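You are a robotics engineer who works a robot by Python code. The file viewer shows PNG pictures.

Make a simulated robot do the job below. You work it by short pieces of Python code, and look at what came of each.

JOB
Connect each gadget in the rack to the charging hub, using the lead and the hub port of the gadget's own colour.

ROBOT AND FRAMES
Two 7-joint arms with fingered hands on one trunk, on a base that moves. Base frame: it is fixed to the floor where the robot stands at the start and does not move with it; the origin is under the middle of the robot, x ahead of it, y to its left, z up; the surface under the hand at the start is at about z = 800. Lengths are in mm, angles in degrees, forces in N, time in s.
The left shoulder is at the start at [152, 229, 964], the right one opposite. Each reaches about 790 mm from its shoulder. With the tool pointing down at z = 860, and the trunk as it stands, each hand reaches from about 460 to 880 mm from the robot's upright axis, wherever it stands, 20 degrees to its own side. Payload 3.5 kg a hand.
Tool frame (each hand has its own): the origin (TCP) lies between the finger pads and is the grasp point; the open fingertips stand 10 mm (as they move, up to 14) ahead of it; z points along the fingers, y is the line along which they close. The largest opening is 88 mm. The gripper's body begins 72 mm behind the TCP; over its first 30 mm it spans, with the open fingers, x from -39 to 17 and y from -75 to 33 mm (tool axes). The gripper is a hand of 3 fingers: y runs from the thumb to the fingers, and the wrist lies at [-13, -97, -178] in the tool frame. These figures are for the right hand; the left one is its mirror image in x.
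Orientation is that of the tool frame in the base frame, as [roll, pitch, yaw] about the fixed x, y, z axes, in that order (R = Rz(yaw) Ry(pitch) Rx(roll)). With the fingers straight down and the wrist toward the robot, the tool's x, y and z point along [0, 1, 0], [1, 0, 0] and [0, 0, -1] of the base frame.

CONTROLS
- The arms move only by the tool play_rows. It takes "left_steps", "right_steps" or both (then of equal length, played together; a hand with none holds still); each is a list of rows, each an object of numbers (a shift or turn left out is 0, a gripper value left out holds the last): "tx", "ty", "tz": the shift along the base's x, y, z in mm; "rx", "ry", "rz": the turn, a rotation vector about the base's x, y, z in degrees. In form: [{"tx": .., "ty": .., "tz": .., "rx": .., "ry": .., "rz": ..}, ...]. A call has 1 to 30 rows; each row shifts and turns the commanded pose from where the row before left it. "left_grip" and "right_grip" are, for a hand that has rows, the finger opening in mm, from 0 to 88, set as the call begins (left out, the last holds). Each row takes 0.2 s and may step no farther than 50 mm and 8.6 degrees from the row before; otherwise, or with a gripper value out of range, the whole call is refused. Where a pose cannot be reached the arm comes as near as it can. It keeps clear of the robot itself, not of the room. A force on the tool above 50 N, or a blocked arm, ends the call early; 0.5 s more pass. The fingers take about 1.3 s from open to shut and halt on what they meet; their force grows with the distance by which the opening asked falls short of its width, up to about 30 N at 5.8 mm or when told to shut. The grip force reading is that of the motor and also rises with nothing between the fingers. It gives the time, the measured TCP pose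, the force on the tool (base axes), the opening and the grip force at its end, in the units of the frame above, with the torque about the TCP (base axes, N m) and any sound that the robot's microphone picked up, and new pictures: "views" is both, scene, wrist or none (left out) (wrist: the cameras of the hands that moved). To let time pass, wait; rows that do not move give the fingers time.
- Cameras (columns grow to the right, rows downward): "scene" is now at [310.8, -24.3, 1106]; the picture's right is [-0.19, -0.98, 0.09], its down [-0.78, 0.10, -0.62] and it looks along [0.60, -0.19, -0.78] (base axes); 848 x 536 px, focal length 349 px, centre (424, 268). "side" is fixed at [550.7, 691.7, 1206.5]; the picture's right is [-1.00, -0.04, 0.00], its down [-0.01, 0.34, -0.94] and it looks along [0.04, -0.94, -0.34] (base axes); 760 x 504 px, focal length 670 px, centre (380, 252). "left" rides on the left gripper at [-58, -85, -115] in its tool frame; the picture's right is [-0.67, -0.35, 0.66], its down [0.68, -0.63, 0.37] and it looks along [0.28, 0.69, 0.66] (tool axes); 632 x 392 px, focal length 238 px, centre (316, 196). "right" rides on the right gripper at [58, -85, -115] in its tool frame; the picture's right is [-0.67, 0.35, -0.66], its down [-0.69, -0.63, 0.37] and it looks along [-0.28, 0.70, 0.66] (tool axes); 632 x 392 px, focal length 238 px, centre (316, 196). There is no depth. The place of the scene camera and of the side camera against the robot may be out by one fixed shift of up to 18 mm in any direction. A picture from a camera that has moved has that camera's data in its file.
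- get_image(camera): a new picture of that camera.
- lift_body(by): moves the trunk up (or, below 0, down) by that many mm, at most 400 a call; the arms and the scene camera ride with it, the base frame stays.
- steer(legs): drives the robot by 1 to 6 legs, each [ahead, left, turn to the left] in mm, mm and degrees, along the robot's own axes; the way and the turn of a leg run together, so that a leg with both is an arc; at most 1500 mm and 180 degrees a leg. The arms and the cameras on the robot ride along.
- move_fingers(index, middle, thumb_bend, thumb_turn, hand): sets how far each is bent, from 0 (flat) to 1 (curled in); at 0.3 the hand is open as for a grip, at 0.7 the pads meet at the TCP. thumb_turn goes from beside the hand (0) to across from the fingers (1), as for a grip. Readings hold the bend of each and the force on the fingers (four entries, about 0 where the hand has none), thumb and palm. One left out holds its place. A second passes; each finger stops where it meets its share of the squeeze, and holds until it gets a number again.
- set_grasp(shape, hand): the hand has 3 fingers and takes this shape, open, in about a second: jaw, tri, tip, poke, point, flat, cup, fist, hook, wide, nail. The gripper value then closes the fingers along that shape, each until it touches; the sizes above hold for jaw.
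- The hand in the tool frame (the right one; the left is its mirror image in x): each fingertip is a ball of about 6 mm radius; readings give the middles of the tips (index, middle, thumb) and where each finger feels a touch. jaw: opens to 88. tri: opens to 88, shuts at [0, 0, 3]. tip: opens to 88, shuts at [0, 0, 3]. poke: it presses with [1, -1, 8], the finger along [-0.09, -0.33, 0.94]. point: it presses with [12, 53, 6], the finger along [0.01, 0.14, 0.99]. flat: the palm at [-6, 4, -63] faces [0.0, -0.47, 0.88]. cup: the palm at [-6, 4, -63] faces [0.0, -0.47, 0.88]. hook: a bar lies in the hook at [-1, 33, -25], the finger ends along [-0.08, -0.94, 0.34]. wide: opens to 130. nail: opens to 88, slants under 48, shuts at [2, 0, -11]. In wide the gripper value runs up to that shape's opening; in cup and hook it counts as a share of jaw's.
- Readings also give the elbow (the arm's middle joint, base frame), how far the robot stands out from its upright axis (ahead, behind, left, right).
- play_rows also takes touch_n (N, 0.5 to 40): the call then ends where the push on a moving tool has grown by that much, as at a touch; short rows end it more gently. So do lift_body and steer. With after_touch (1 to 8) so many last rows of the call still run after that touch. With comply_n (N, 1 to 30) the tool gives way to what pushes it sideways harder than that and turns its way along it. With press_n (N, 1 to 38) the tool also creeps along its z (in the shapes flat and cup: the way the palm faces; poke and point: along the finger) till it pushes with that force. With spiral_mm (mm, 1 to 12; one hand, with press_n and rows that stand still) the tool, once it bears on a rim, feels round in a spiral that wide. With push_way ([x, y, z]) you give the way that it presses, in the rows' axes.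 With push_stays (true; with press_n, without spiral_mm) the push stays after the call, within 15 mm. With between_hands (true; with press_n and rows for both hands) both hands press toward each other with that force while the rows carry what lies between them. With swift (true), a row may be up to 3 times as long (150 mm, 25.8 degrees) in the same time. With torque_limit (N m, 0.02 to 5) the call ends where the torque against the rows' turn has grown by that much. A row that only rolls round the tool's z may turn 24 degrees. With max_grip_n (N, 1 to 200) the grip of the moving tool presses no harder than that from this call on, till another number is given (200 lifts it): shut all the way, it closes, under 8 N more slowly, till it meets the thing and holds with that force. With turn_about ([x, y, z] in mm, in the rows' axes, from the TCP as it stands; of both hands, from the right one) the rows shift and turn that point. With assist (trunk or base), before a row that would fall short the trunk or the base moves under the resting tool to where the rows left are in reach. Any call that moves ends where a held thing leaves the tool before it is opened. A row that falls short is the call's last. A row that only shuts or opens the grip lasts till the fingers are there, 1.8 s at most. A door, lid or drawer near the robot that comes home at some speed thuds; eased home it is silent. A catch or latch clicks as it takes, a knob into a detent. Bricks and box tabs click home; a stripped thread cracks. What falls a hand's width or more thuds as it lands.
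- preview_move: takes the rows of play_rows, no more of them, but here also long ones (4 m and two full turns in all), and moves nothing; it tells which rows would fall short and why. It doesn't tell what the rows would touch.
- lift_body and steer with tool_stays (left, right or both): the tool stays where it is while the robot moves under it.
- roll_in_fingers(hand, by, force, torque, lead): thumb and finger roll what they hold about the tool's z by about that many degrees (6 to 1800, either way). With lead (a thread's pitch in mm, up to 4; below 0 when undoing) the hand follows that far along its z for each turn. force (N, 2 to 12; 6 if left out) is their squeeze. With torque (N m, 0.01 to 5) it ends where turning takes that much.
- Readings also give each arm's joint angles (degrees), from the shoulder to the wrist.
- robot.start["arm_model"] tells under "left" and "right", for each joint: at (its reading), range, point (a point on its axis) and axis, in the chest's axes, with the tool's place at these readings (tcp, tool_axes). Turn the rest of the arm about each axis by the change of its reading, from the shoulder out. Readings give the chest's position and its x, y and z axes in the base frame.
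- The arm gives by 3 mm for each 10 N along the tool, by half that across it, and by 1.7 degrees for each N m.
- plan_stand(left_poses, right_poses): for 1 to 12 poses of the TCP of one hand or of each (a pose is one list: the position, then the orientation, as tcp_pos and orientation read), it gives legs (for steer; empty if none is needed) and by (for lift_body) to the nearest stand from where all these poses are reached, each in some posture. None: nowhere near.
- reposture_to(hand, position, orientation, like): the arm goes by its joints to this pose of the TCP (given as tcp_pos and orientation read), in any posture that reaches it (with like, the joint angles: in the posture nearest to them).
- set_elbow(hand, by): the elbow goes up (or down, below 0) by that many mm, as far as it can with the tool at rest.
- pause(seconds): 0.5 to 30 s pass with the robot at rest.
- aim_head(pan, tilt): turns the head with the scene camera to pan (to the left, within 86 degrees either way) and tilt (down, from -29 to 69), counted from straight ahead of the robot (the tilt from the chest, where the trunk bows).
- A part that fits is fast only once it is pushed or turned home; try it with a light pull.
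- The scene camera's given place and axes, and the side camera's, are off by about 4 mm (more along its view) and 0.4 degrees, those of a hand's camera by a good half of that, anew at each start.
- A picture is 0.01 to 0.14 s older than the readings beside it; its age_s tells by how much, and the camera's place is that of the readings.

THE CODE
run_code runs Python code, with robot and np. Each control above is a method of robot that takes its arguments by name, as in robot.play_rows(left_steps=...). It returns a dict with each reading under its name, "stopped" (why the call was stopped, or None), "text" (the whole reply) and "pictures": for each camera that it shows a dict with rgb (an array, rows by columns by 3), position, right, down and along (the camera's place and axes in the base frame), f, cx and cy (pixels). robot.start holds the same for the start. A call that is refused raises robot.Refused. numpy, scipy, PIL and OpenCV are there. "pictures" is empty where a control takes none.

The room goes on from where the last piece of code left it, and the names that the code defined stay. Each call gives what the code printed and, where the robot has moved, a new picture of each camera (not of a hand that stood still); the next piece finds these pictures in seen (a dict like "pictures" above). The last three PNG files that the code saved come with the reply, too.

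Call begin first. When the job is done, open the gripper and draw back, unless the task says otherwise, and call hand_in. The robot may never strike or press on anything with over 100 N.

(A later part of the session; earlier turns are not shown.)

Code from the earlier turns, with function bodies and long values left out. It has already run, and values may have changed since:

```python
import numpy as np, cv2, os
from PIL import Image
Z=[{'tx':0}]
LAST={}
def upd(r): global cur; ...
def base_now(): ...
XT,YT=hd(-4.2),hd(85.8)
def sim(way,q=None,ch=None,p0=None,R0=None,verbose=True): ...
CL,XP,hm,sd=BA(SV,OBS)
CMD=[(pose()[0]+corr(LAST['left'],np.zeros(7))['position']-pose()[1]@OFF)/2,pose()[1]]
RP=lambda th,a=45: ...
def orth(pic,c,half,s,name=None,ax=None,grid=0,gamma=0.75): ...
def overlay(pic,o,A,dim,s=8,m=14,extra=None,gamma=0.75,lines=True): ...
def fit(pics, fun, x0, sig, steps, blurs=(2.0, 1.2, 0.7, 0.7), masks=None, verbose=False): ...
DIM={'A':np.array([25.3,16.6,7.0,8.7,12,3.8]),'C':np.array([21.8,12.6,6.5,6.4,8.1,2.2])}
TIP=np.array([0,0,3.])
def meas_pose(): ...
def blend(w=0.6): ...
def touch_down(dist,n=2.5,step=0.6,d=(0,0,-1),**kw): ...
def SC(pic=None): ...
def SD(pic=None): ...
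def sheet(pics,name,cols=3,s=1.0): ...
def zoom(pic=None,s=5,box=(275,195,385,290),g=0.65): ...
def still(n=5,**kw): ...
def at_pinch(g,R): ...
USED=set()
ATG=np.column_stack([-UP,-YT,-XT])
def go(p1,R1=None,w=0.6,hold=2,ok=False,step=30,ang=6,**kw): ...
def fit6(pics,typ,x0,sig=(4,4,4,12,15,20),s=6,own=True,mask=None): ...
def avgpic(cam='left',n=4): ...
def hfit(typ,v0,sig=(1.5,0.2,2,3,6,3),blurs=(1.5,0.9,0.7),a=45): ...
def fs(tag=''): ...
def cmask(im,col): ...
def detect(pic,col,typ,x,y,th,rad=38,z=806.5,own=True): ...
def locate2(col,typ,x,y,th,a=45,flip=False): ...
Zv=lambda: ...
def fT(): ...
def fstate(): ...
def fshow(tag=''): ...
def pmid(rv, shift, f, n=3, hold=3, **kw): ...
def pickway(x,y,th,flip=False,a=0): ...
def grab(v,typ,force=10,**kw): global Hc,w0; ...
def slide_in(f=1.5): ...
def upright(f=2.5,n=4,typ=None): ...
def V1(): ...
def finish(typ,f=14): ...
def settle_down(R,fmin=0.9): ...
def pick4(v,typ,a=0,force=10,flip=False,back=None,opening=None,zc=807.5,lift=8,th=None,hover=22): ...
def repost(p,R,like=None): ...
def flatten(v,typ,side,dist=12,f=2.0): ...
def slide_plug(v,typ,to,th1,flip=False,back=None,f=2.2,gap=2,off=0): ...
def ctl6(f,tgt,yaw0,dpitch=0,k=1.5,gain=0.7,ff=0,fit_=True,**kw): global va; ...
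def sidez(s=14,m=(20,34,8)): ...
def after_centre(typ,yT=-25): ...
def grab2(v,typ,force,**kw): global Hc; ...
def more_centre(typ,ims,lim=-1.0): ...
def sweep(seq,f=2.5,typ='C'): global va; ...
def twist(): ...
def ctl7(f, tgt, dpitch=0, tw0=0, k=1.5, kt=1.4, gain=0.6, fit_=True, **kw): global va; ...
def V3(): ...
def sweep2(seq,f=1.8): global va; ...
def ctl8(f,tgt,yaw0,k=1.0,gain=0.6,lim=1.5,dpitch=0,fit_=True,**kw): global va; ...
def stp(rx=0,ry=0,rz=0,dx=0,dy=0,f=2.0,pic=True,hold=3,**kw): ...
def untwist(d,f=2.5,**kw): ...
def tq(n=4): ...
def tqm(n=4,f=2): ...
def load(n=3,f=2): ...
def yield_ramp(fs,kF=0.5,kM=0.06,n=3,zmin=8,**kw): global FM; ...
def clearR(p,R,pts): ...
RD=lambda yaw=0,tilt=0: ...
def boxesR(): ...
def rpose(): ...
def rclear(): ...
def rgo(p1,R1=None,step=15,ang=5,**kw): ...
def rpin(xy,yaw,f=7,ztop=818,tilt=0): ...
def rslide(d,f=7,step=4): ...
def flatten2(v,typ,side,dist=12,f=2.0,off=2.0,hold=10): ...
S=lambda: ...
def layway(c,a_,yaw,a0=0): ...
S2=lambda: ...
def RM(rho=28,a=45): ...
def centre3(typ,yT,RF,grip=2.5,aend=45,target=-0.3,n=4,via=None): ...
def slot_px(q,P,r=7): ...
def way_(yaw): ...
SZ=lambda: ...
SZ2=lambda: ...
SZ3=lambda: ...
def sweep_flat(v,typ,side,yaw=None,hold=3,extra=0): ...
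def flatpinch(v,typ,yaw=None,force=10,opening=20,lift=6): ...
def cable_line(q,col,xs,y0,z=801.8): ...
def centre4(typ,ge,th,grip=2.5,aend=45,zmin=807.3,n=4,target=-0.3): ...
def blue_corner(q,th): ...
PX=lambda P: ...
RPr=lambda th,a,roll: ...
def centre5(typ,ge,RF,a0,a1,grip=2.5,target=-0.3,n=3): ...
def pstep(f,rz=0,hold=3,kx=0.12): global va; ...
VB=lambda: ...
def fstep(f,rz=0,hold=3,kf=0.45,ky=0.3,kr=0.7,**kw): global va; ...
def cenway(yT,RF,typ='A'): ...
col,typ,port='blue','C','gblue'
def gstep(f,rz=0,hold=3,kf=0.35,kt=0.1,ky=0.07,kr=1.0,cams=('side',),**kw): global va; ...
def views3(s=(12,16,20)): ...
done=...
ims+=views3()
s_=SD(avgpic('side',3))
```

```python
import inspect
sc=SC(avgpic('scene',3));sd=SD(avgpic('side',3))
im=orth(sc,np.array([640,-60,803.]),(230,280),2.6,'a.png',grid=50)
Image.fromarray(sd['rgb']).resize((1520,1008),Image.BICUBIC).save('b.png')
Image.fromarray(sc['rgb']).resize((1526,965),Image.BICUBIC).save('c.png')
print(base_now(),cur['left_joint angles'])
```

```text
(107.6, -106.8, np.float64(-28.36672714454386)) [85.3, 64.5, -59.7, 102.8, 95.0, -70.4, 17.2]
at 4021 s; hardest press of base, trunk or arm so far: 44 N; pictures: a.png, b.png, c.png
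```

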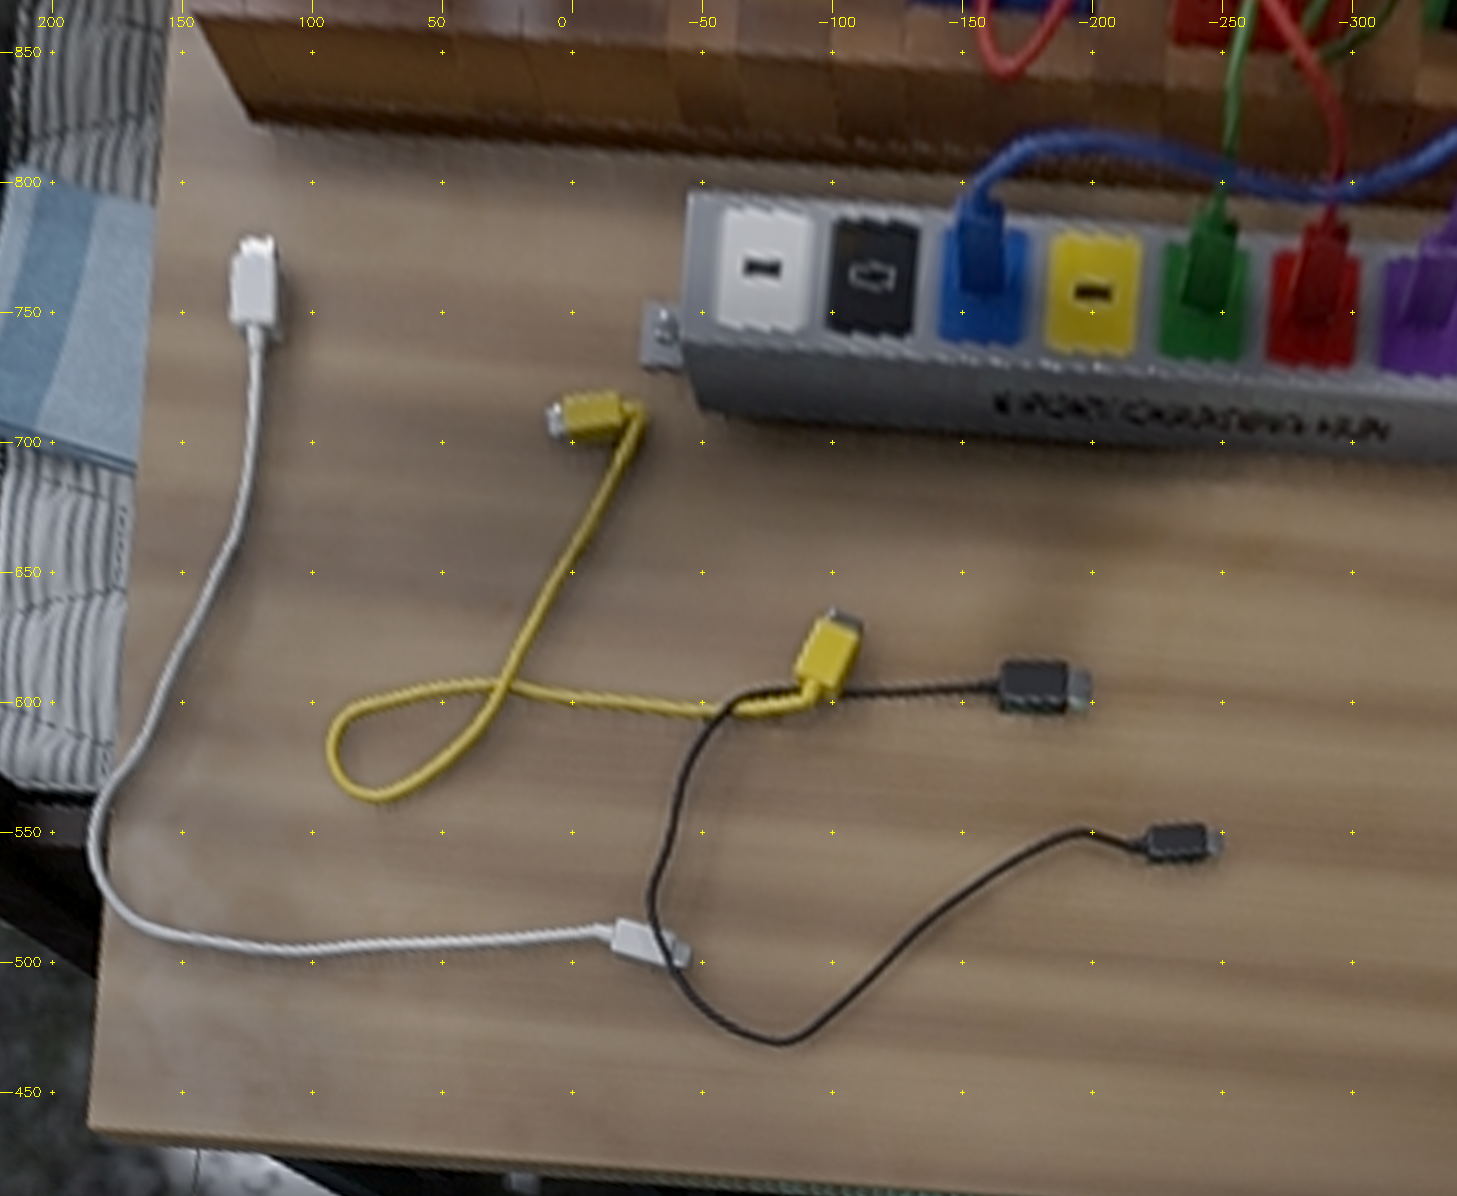

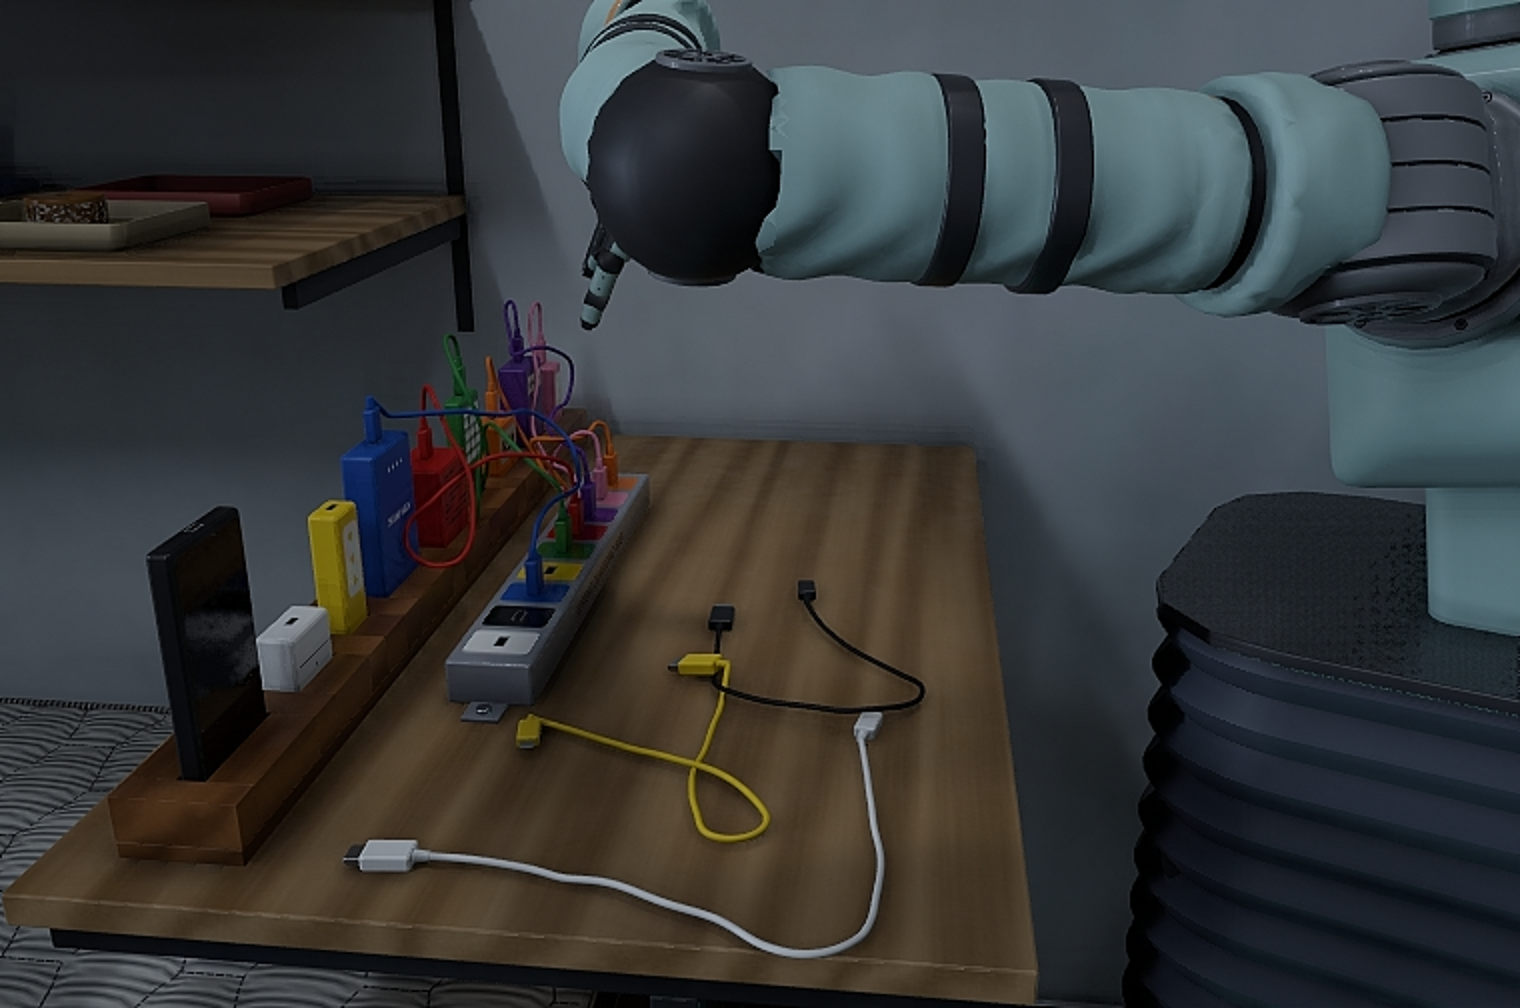

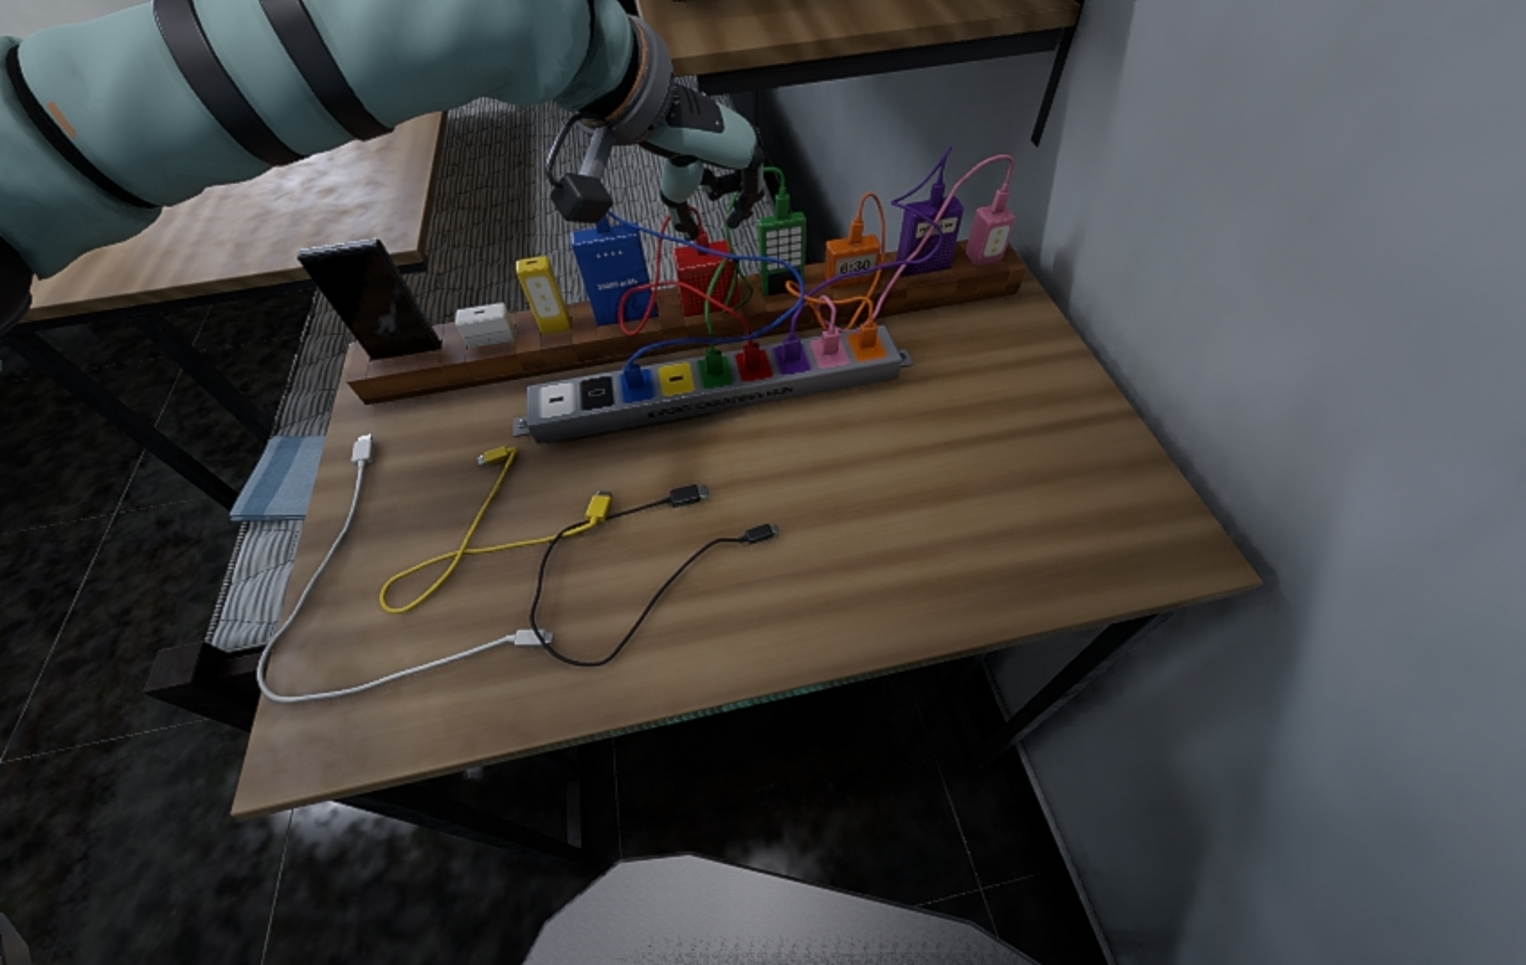

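```python
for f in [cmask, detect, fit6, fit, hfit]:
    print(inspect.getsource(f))
print('pick');_=sim([at_pinch([640,-200,900],RP(240,0))]+pickway(607,-191,270)+[at_pinch([660,-160,830],RP(270,0)),at_pinch([680,-130,850],RP(270,0)),at_pinch([660,-250,880],RP(265,0)),at_pinch([620,-370,830],RP(260,0)),at_pinch([620,-370,808],RP(260,0))])
```

```text
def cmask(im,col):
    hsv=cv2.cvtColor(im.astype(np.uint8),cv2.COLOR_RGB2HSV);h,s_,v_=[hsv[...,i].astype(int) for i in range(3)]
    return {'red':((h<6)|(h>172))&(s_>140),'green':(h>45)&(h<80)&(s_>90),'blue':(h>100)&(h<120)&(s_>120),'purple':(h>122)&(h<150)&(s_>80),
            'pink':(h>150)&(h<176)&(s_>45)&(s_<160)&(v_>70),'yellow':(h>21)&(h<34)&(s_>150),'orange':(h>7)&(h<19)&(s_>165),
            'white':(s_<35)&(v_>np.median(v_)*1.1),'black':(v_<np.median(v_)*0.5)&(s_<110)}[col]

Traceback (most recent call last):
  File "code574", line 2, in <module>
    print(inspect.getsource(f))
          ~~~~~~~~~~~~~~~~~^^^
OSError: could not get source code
at 4021 s; hardest press of base, trunk or arm so far: 44 N; pictures: none, as the robot has not moved
```

```python
print('pick');_=sim([at_pinch([640,-200,900],RP(240,0))]+pickway(607,-191,270)+[at_pinch([660,-160,830],RP(270,0)),at_pinch([680,-130,850],RP(270,0)),at_pinch([660,-250,880],RP(265,0)),at_pinch([620,-370,830],RP(260,0)),at_pinch([620,-370,808],RP(260,0))])
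```

```text
pick
   [ 640. -200.  903.] q [ 76.  66. -69. 121.  74. -88. 103.] err 0.0 elb [ 584.  144. 1110.] (77.9, 'hub', 'h12')
   [ 607.  -178.   860.5] q [  78.   58.  -78.  124.   82. -117.  153.] err 0.0 elb [ 591.  105. 1092.] (63.5, 'table', 'h12')
   [ 607.  -178.   810.5] q [  72.   54.  -80.  120.   73. -113.  151.] err 0.0 elb [ 586.  103. 1059.] (13.5, 'table', 'h12')
   [ 660. -160.  833.] q [  73.   61.  -77.  116.   72. -104.  138.] err 0.0 elb [ 585.  130. 1081.] (8.3, 'hub', 'h12')
   [ 680. -130.  853.] q [ 73.  68. -75. 118.  73. -99. 132.] err 0.0 elb [ 578.  161. 1100.] (8.3, 'hub', 'h12')
   [ 660. -250.  883.] q [  83.   49.  -75.  105.   81. -108.  134.] err 0.0 elb [ 595.   54. 1097.] (8.3, 'hub', 'h12')
   [ 620. -370.  833.] q [  84.   25.  -77.   83.   73. -103.  129.] err 0.0 elb [ 562.  -60. 1058.] (8.3, 'hub', 'h12')
   [ 620. -370.  811.] q [  82.   24.  -79.   81.   70. -100.  129.] err 0.0 elb [ 558.  -61. 1046.] (8.3, 'hub', 'h12')
at 4021 s; hardest press of base, trunk or arm so far: 44 N; pictures: none, as the robot has not moved
```

```python
col,typ,port='black','A','hblack'
go(*at_pinch([640,-220,960],RP(215,0)),left_grip=26,max_grip_n=200)
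go(*at_pinch([620,-180,900],RP(255,0)))
v,ims=locate2(col,typ,607,-191,270,a=0)
sheet(ims+[LAST['left']],'a.png',2);print(cur['left_joint angles'])
```

```text
detect 0.81 [ 606.4 -194. ] 270
fit6 [ 606.77 -194.09  803.65  268.04   -2.62   -2.22] sd [0.18 0.07 0.35 0.3  0.45 0.58] shifts [-2.15 -0.72  1.36 -1.18  1.94 -1.04]
[78.0, 66.4, -81.1, 131.5, 79.0, -112.0, 151.9]
at 4026 s; hardest press of base, trunk or arm so far: 44 N; pictures: scene, left, side, a.png
```

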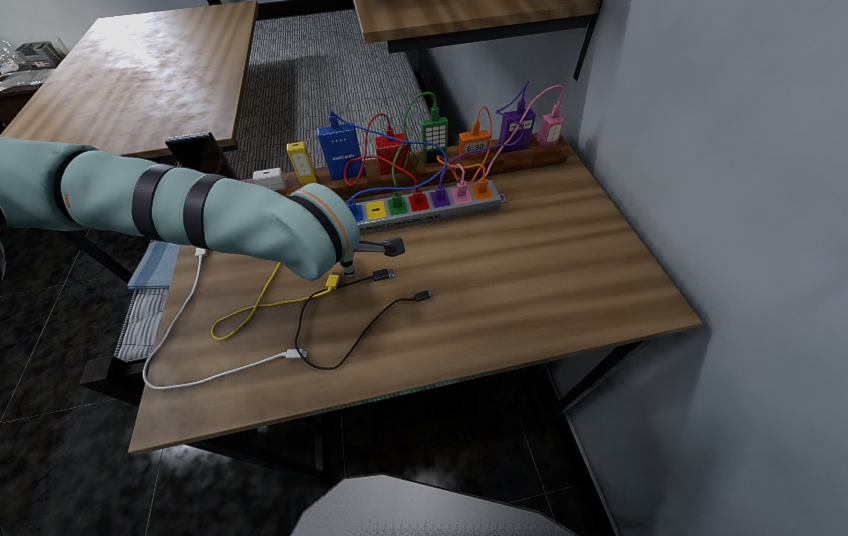

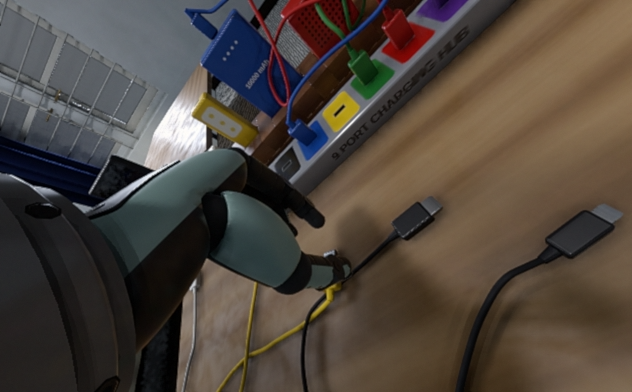

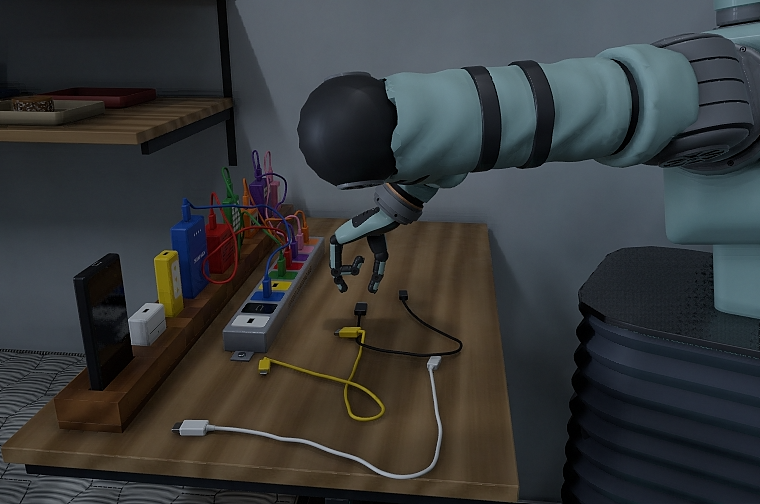

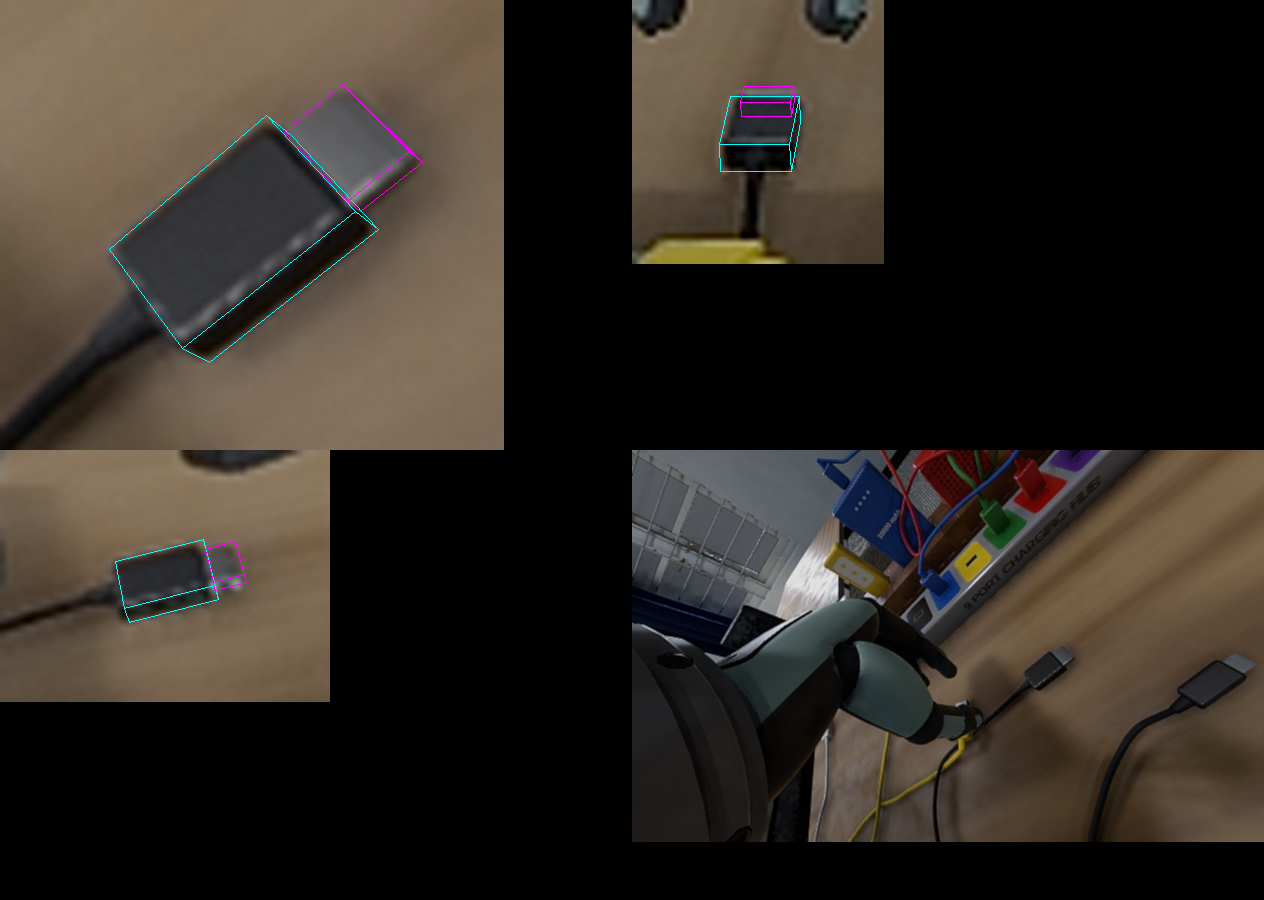

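```python
grab(v,'A',force=10,opening=23)
def top(name='a.png',c=(620,-100),half=(190,260),s=2.6):
    return orth(SC(avgpic('scene',2)),np.array([c[0],c[1],803.]),half,s,name,grid=50)
def sidez(box=(150,230,560,500),s=3):
    return zoom(SD(avgpic('side',2)),s,box,0.7)
sheet([Zv(),sidez((280,280,480,400),4)],'a.png',2)
```

```text
down: pinch z 807.2 [0.25, -0.35, 1.47] [1.4, 0.0, 0.0, 0.1, 0.0, 0.0]
shut t 4036.7 ff 11.3 9.9 gf 10.1 w 12.2 tips [0.5, 9.8, 4.0] [-0.1, -14.6, 2.0] bend [0.66, 1.0, 0.63, 1.0]
lifted t 4037.8 ff 9.6 9.7 gf 9.4 w 12.2 tips [0.5, 9.8, 4.0] [-0.1, -14.6, 2.0] bend [0.66, 1.0, 0.63, 1.0]
hand [ 1.3 -1.3 -2.2 -9.3  3.9  2.1] [[0.5, 9.8, 4.0], [7.3, -2.0, -48.8], [-0.1, -14.6, 2.0]]
at 4038 s; hardest press of base, trunk or arm so far: 44 N; pictures: scene, left, side, a.png
```

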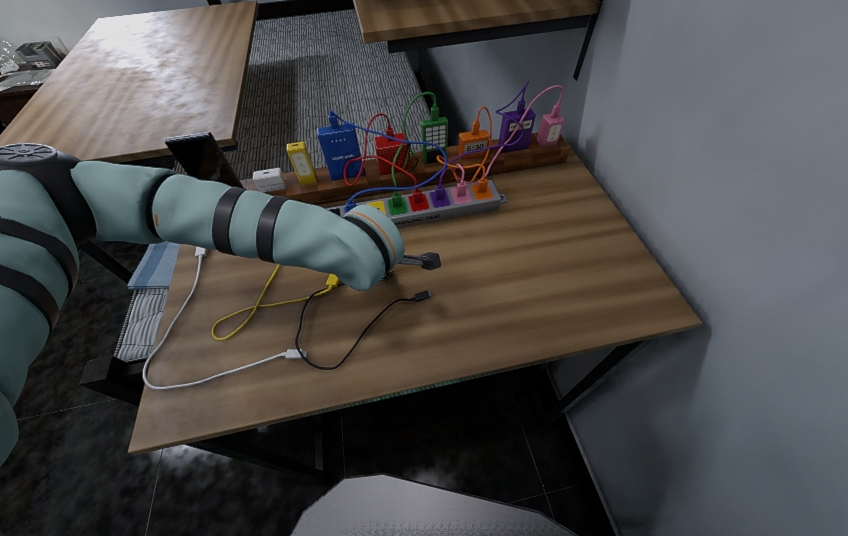

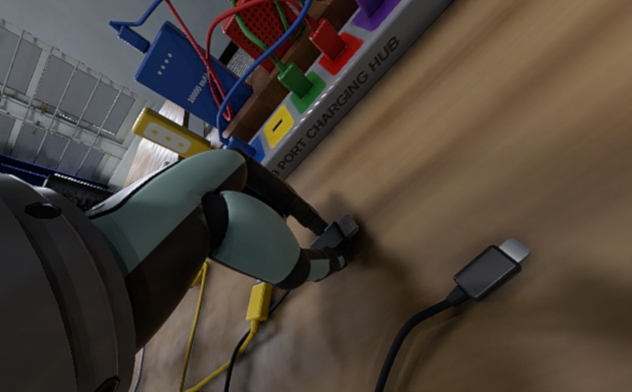

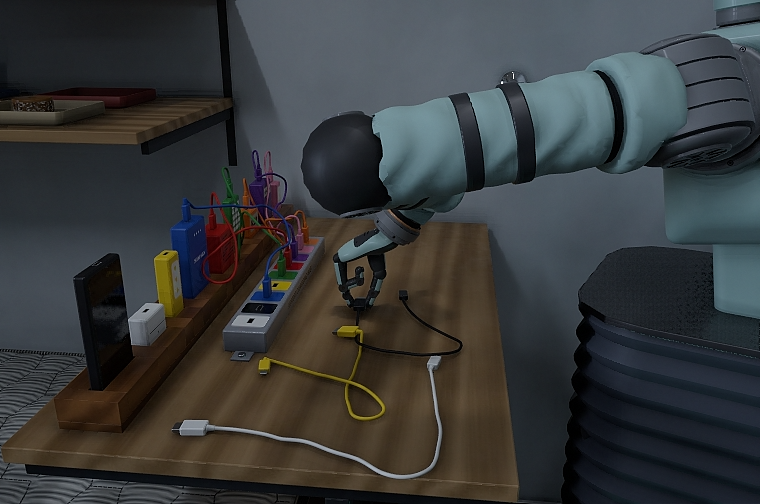

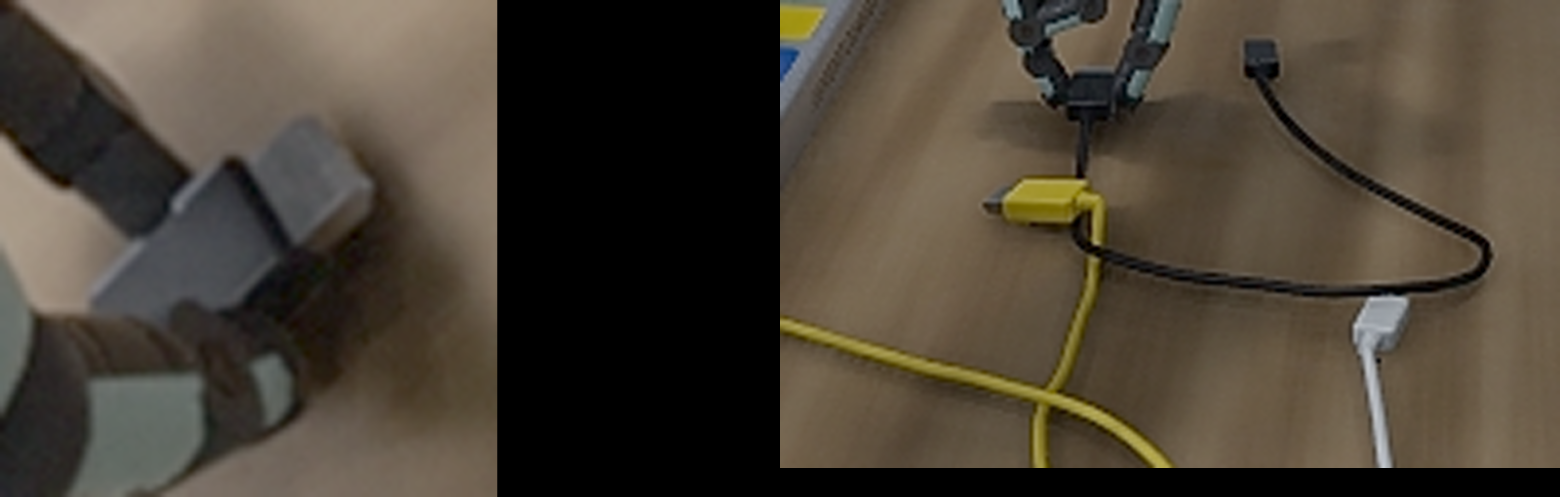

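```python
ims=[]
for g in ([630,-172,822],[655,-150,835],[672,-125,850]):
    go(*at_pinch(g,RP(272,0)),step=6,w=0.3);ims.append(sidez((250,260,480,400),3));fs('sw')
ims.append(Zv())
sheet(ims,'a.png',2)
```

```text
sw t 4039.9 ff 9.7 9.7 gf 9.8 w 12.2 tips [0.5, 9.8, 4.0] [-0.1, -14.6, 2.0] bend [0.66, 1.0, 0.63, 1.0]
sw t 4041.6 ff 9.7 9.8 gf 9.5 w 12.2 tips [0.5, 9.8, 4.0] [-0.1, -14.6, 2.0] bend [0.66, 1.0, 0.63, 1.0]
sw t 4043.4 ff 9.7 9.8 gf 10.4 w 12.2 tips [0.5, 9.8, 4.0] [-0.1, -14.6, 2.0] bend [0.66, 1.0, 0.63, 1.0]
at 4043 s; hardest press of base, trunk or arm so far: 44 N; pictures: scene, left, side, a.png
```

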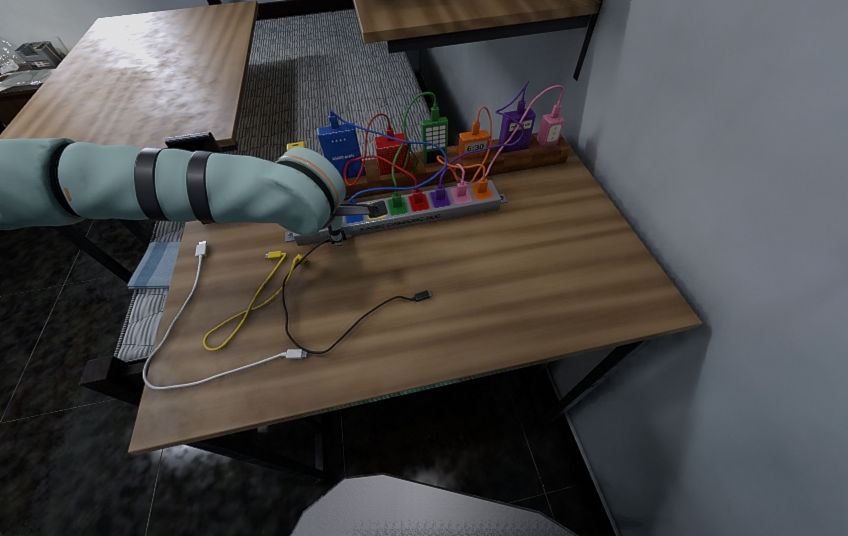

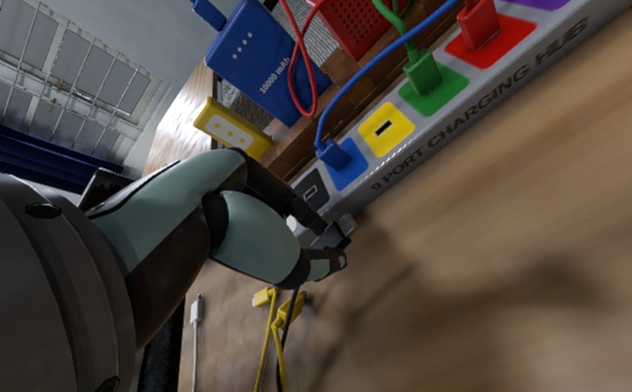

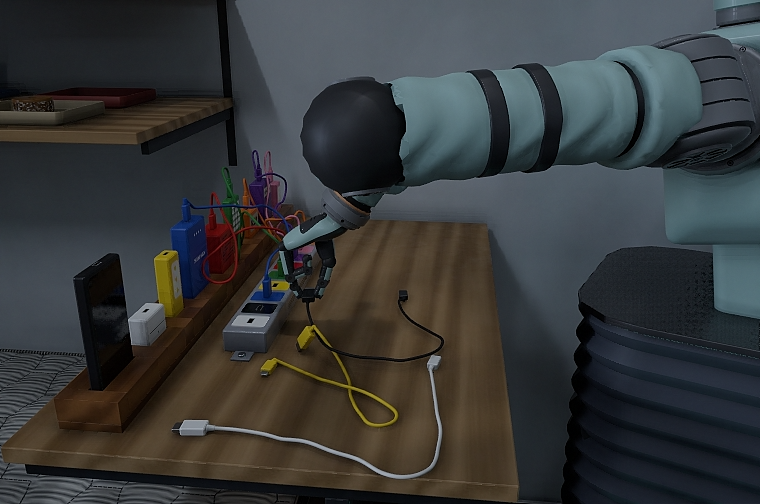

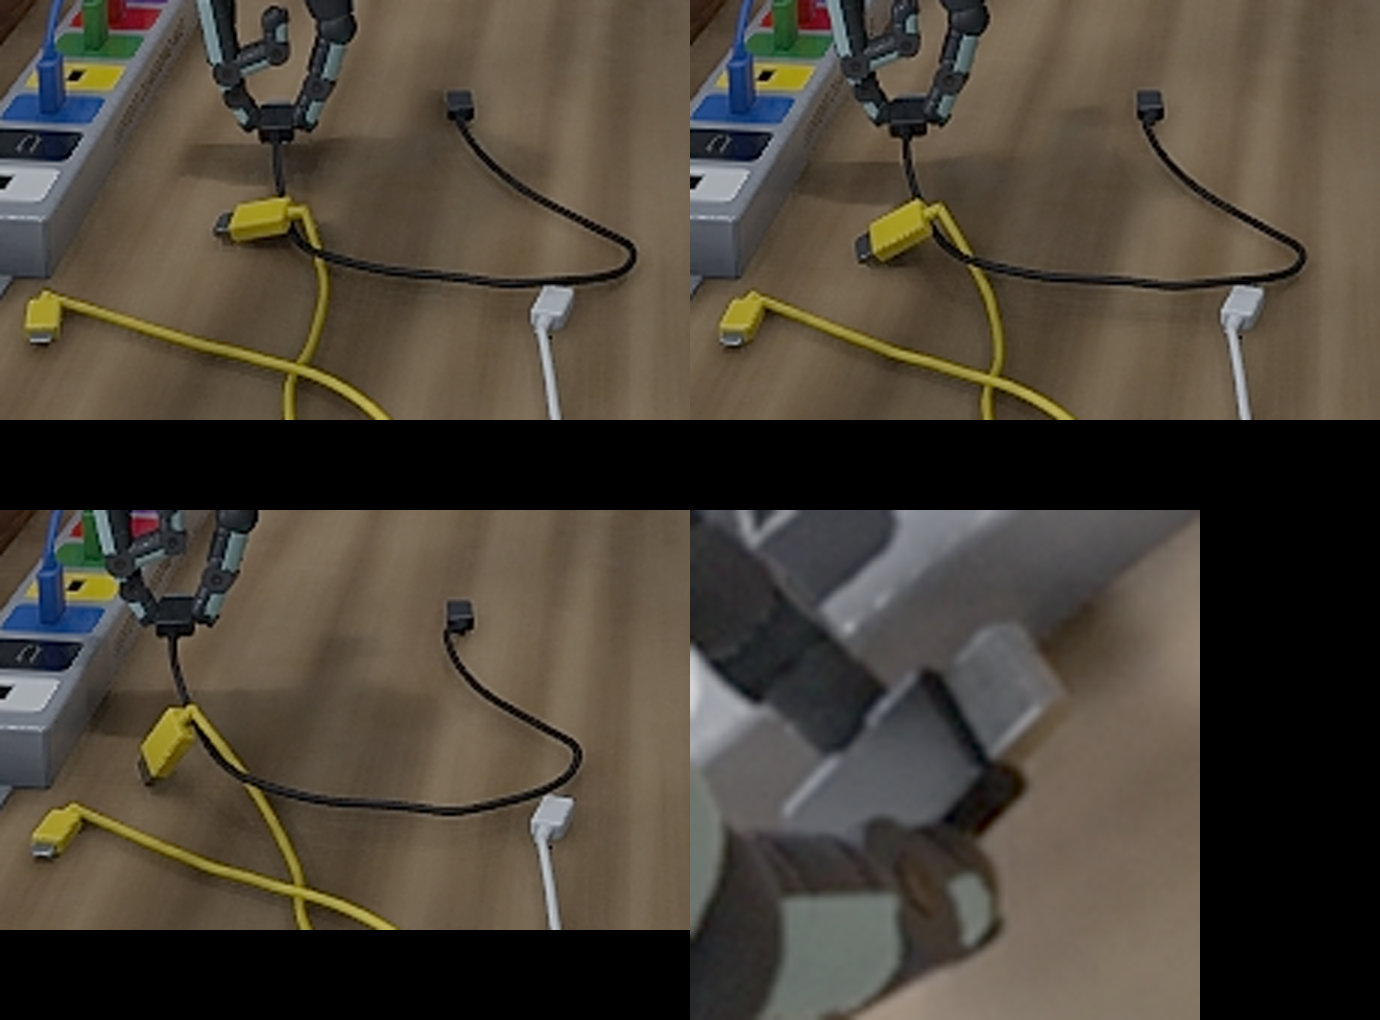

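```python
ims=[]
for g in ([660,-145,832],[640,-165,818],[620,-190,813]):
    go(*at_pinch(g,RP(270,0)),step=6,w=0.3);ims.append(sidez((250,260,480,400),3));fs('sw')
ims.append(Zv())
sheet(ims,'a.png',2)
```

```text
sw t 4044.9 ff 9.7 9.8 gf 9.8 w 12.2 tips [0.5, 9.8, 4.0] [-0.1, -14.6, 2.0] bend [0.66, 1.0, 0.63, 1.0]
sw t 4046.6 ff 9.8 9.7 gf 9.8 w 12.2 tips [0.5, 9.8, 4.0] [-0.1, -14.6, 2.0] bend [0.66, 1.0, 0.63, 1.0]
sw t 4048.3 ff 9.6 9.6 gf 9.7 w 12.2 tips [0.5, 9.8, 4.0] [-0.1, -14.6, 2.0] bend [0.66, 1.0, 0.63, 1.0]
at 4048 s; hardest press of base, trunk or arm so far: 44 N; pictures: scene, left, side, a.png
```

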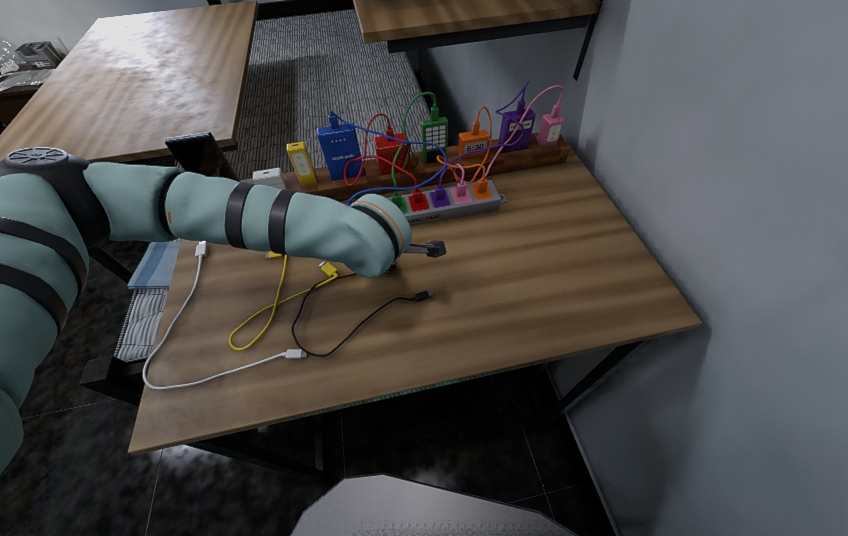

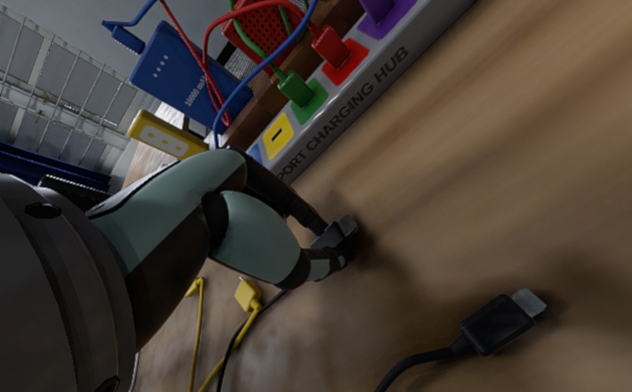

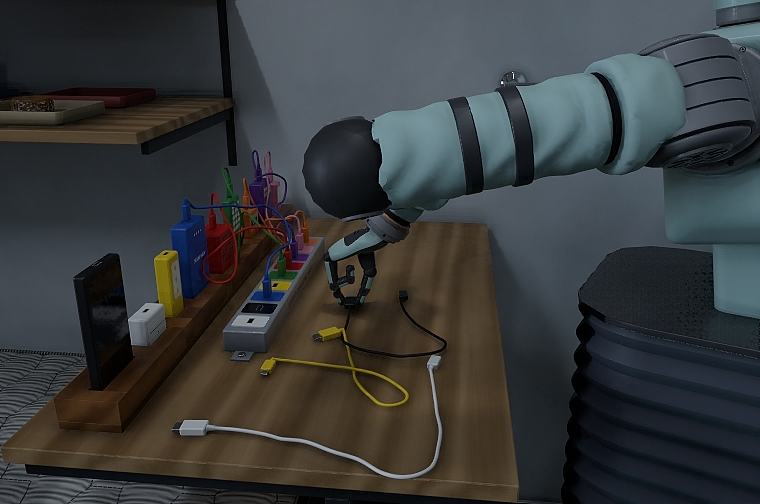

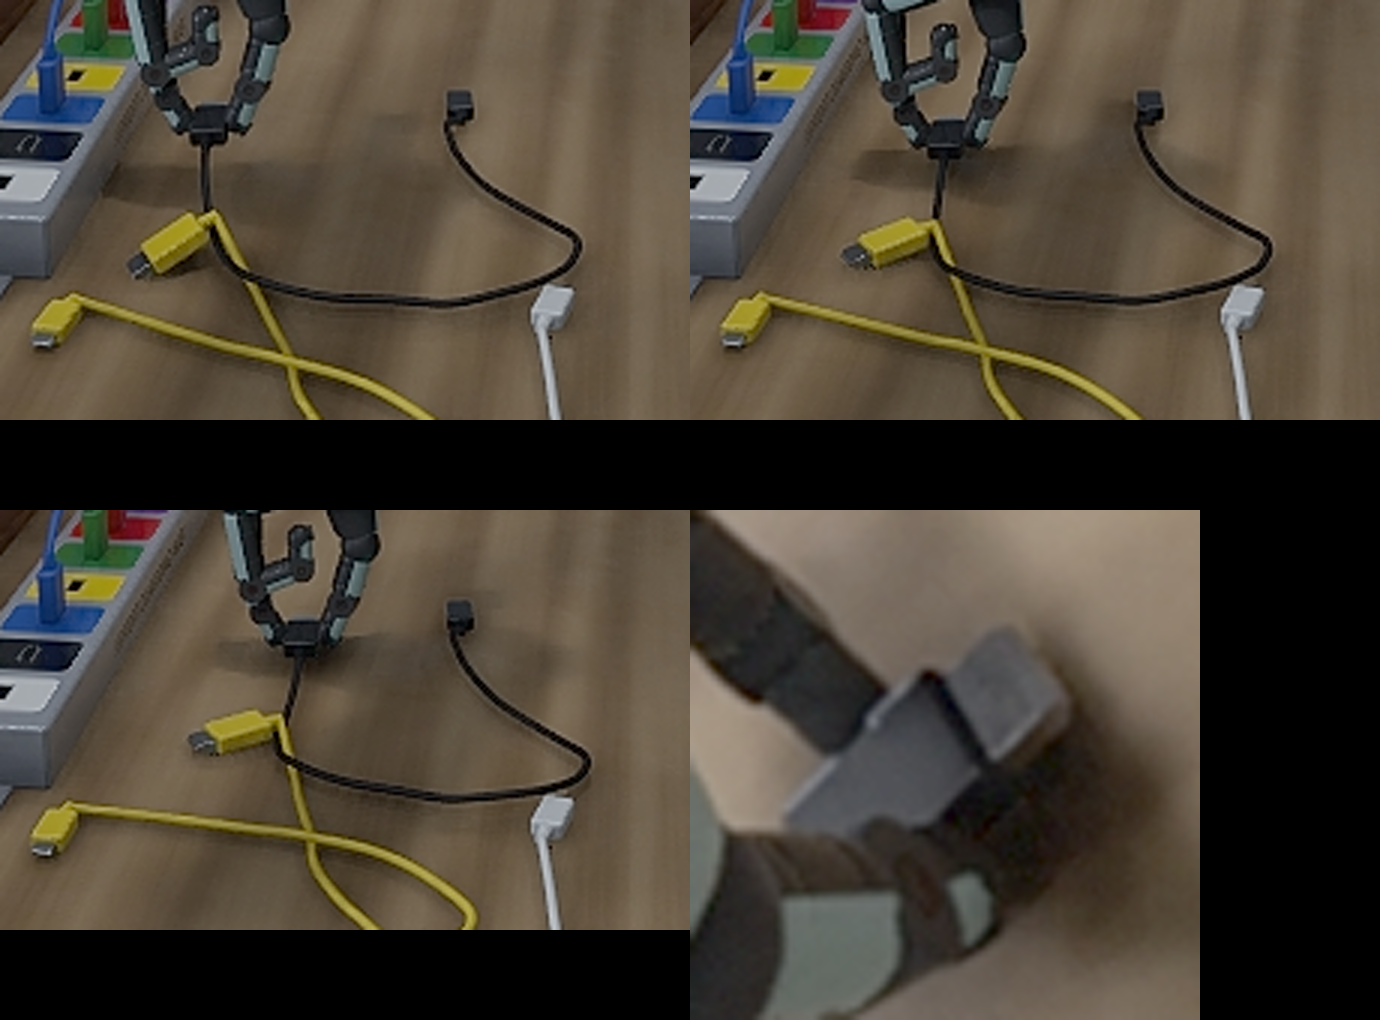

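```python
go(*at_pinch([620,-196,811],RP(268,0)),step=3,w=0.3)
r=touch_down(6,n=1.5,step=0.6);print(r['stopped'],(meas_pose()[0]+CMD[1]@TIP))
still(6,left_grip=24,max_grip_n=200);go(CMD[0]+[0,0,45],step=10)
go(*at_pinch([660,-170,900],RP(200,0)))
top()
Image.fromarray(sidez((250,260,480,440),5)).save('b.png')
```

```text
stopped in row 9 (left hand): the force on the tool changed by as much as was asked; the commanded pose now lies on the row's line, as far along as the tool got [ 619.34 -195.85  807.65]
at 4059 s; hardest press of base, trunk or arm so far: 44 N; pictures: scene, left, side, a.png, b.png
```

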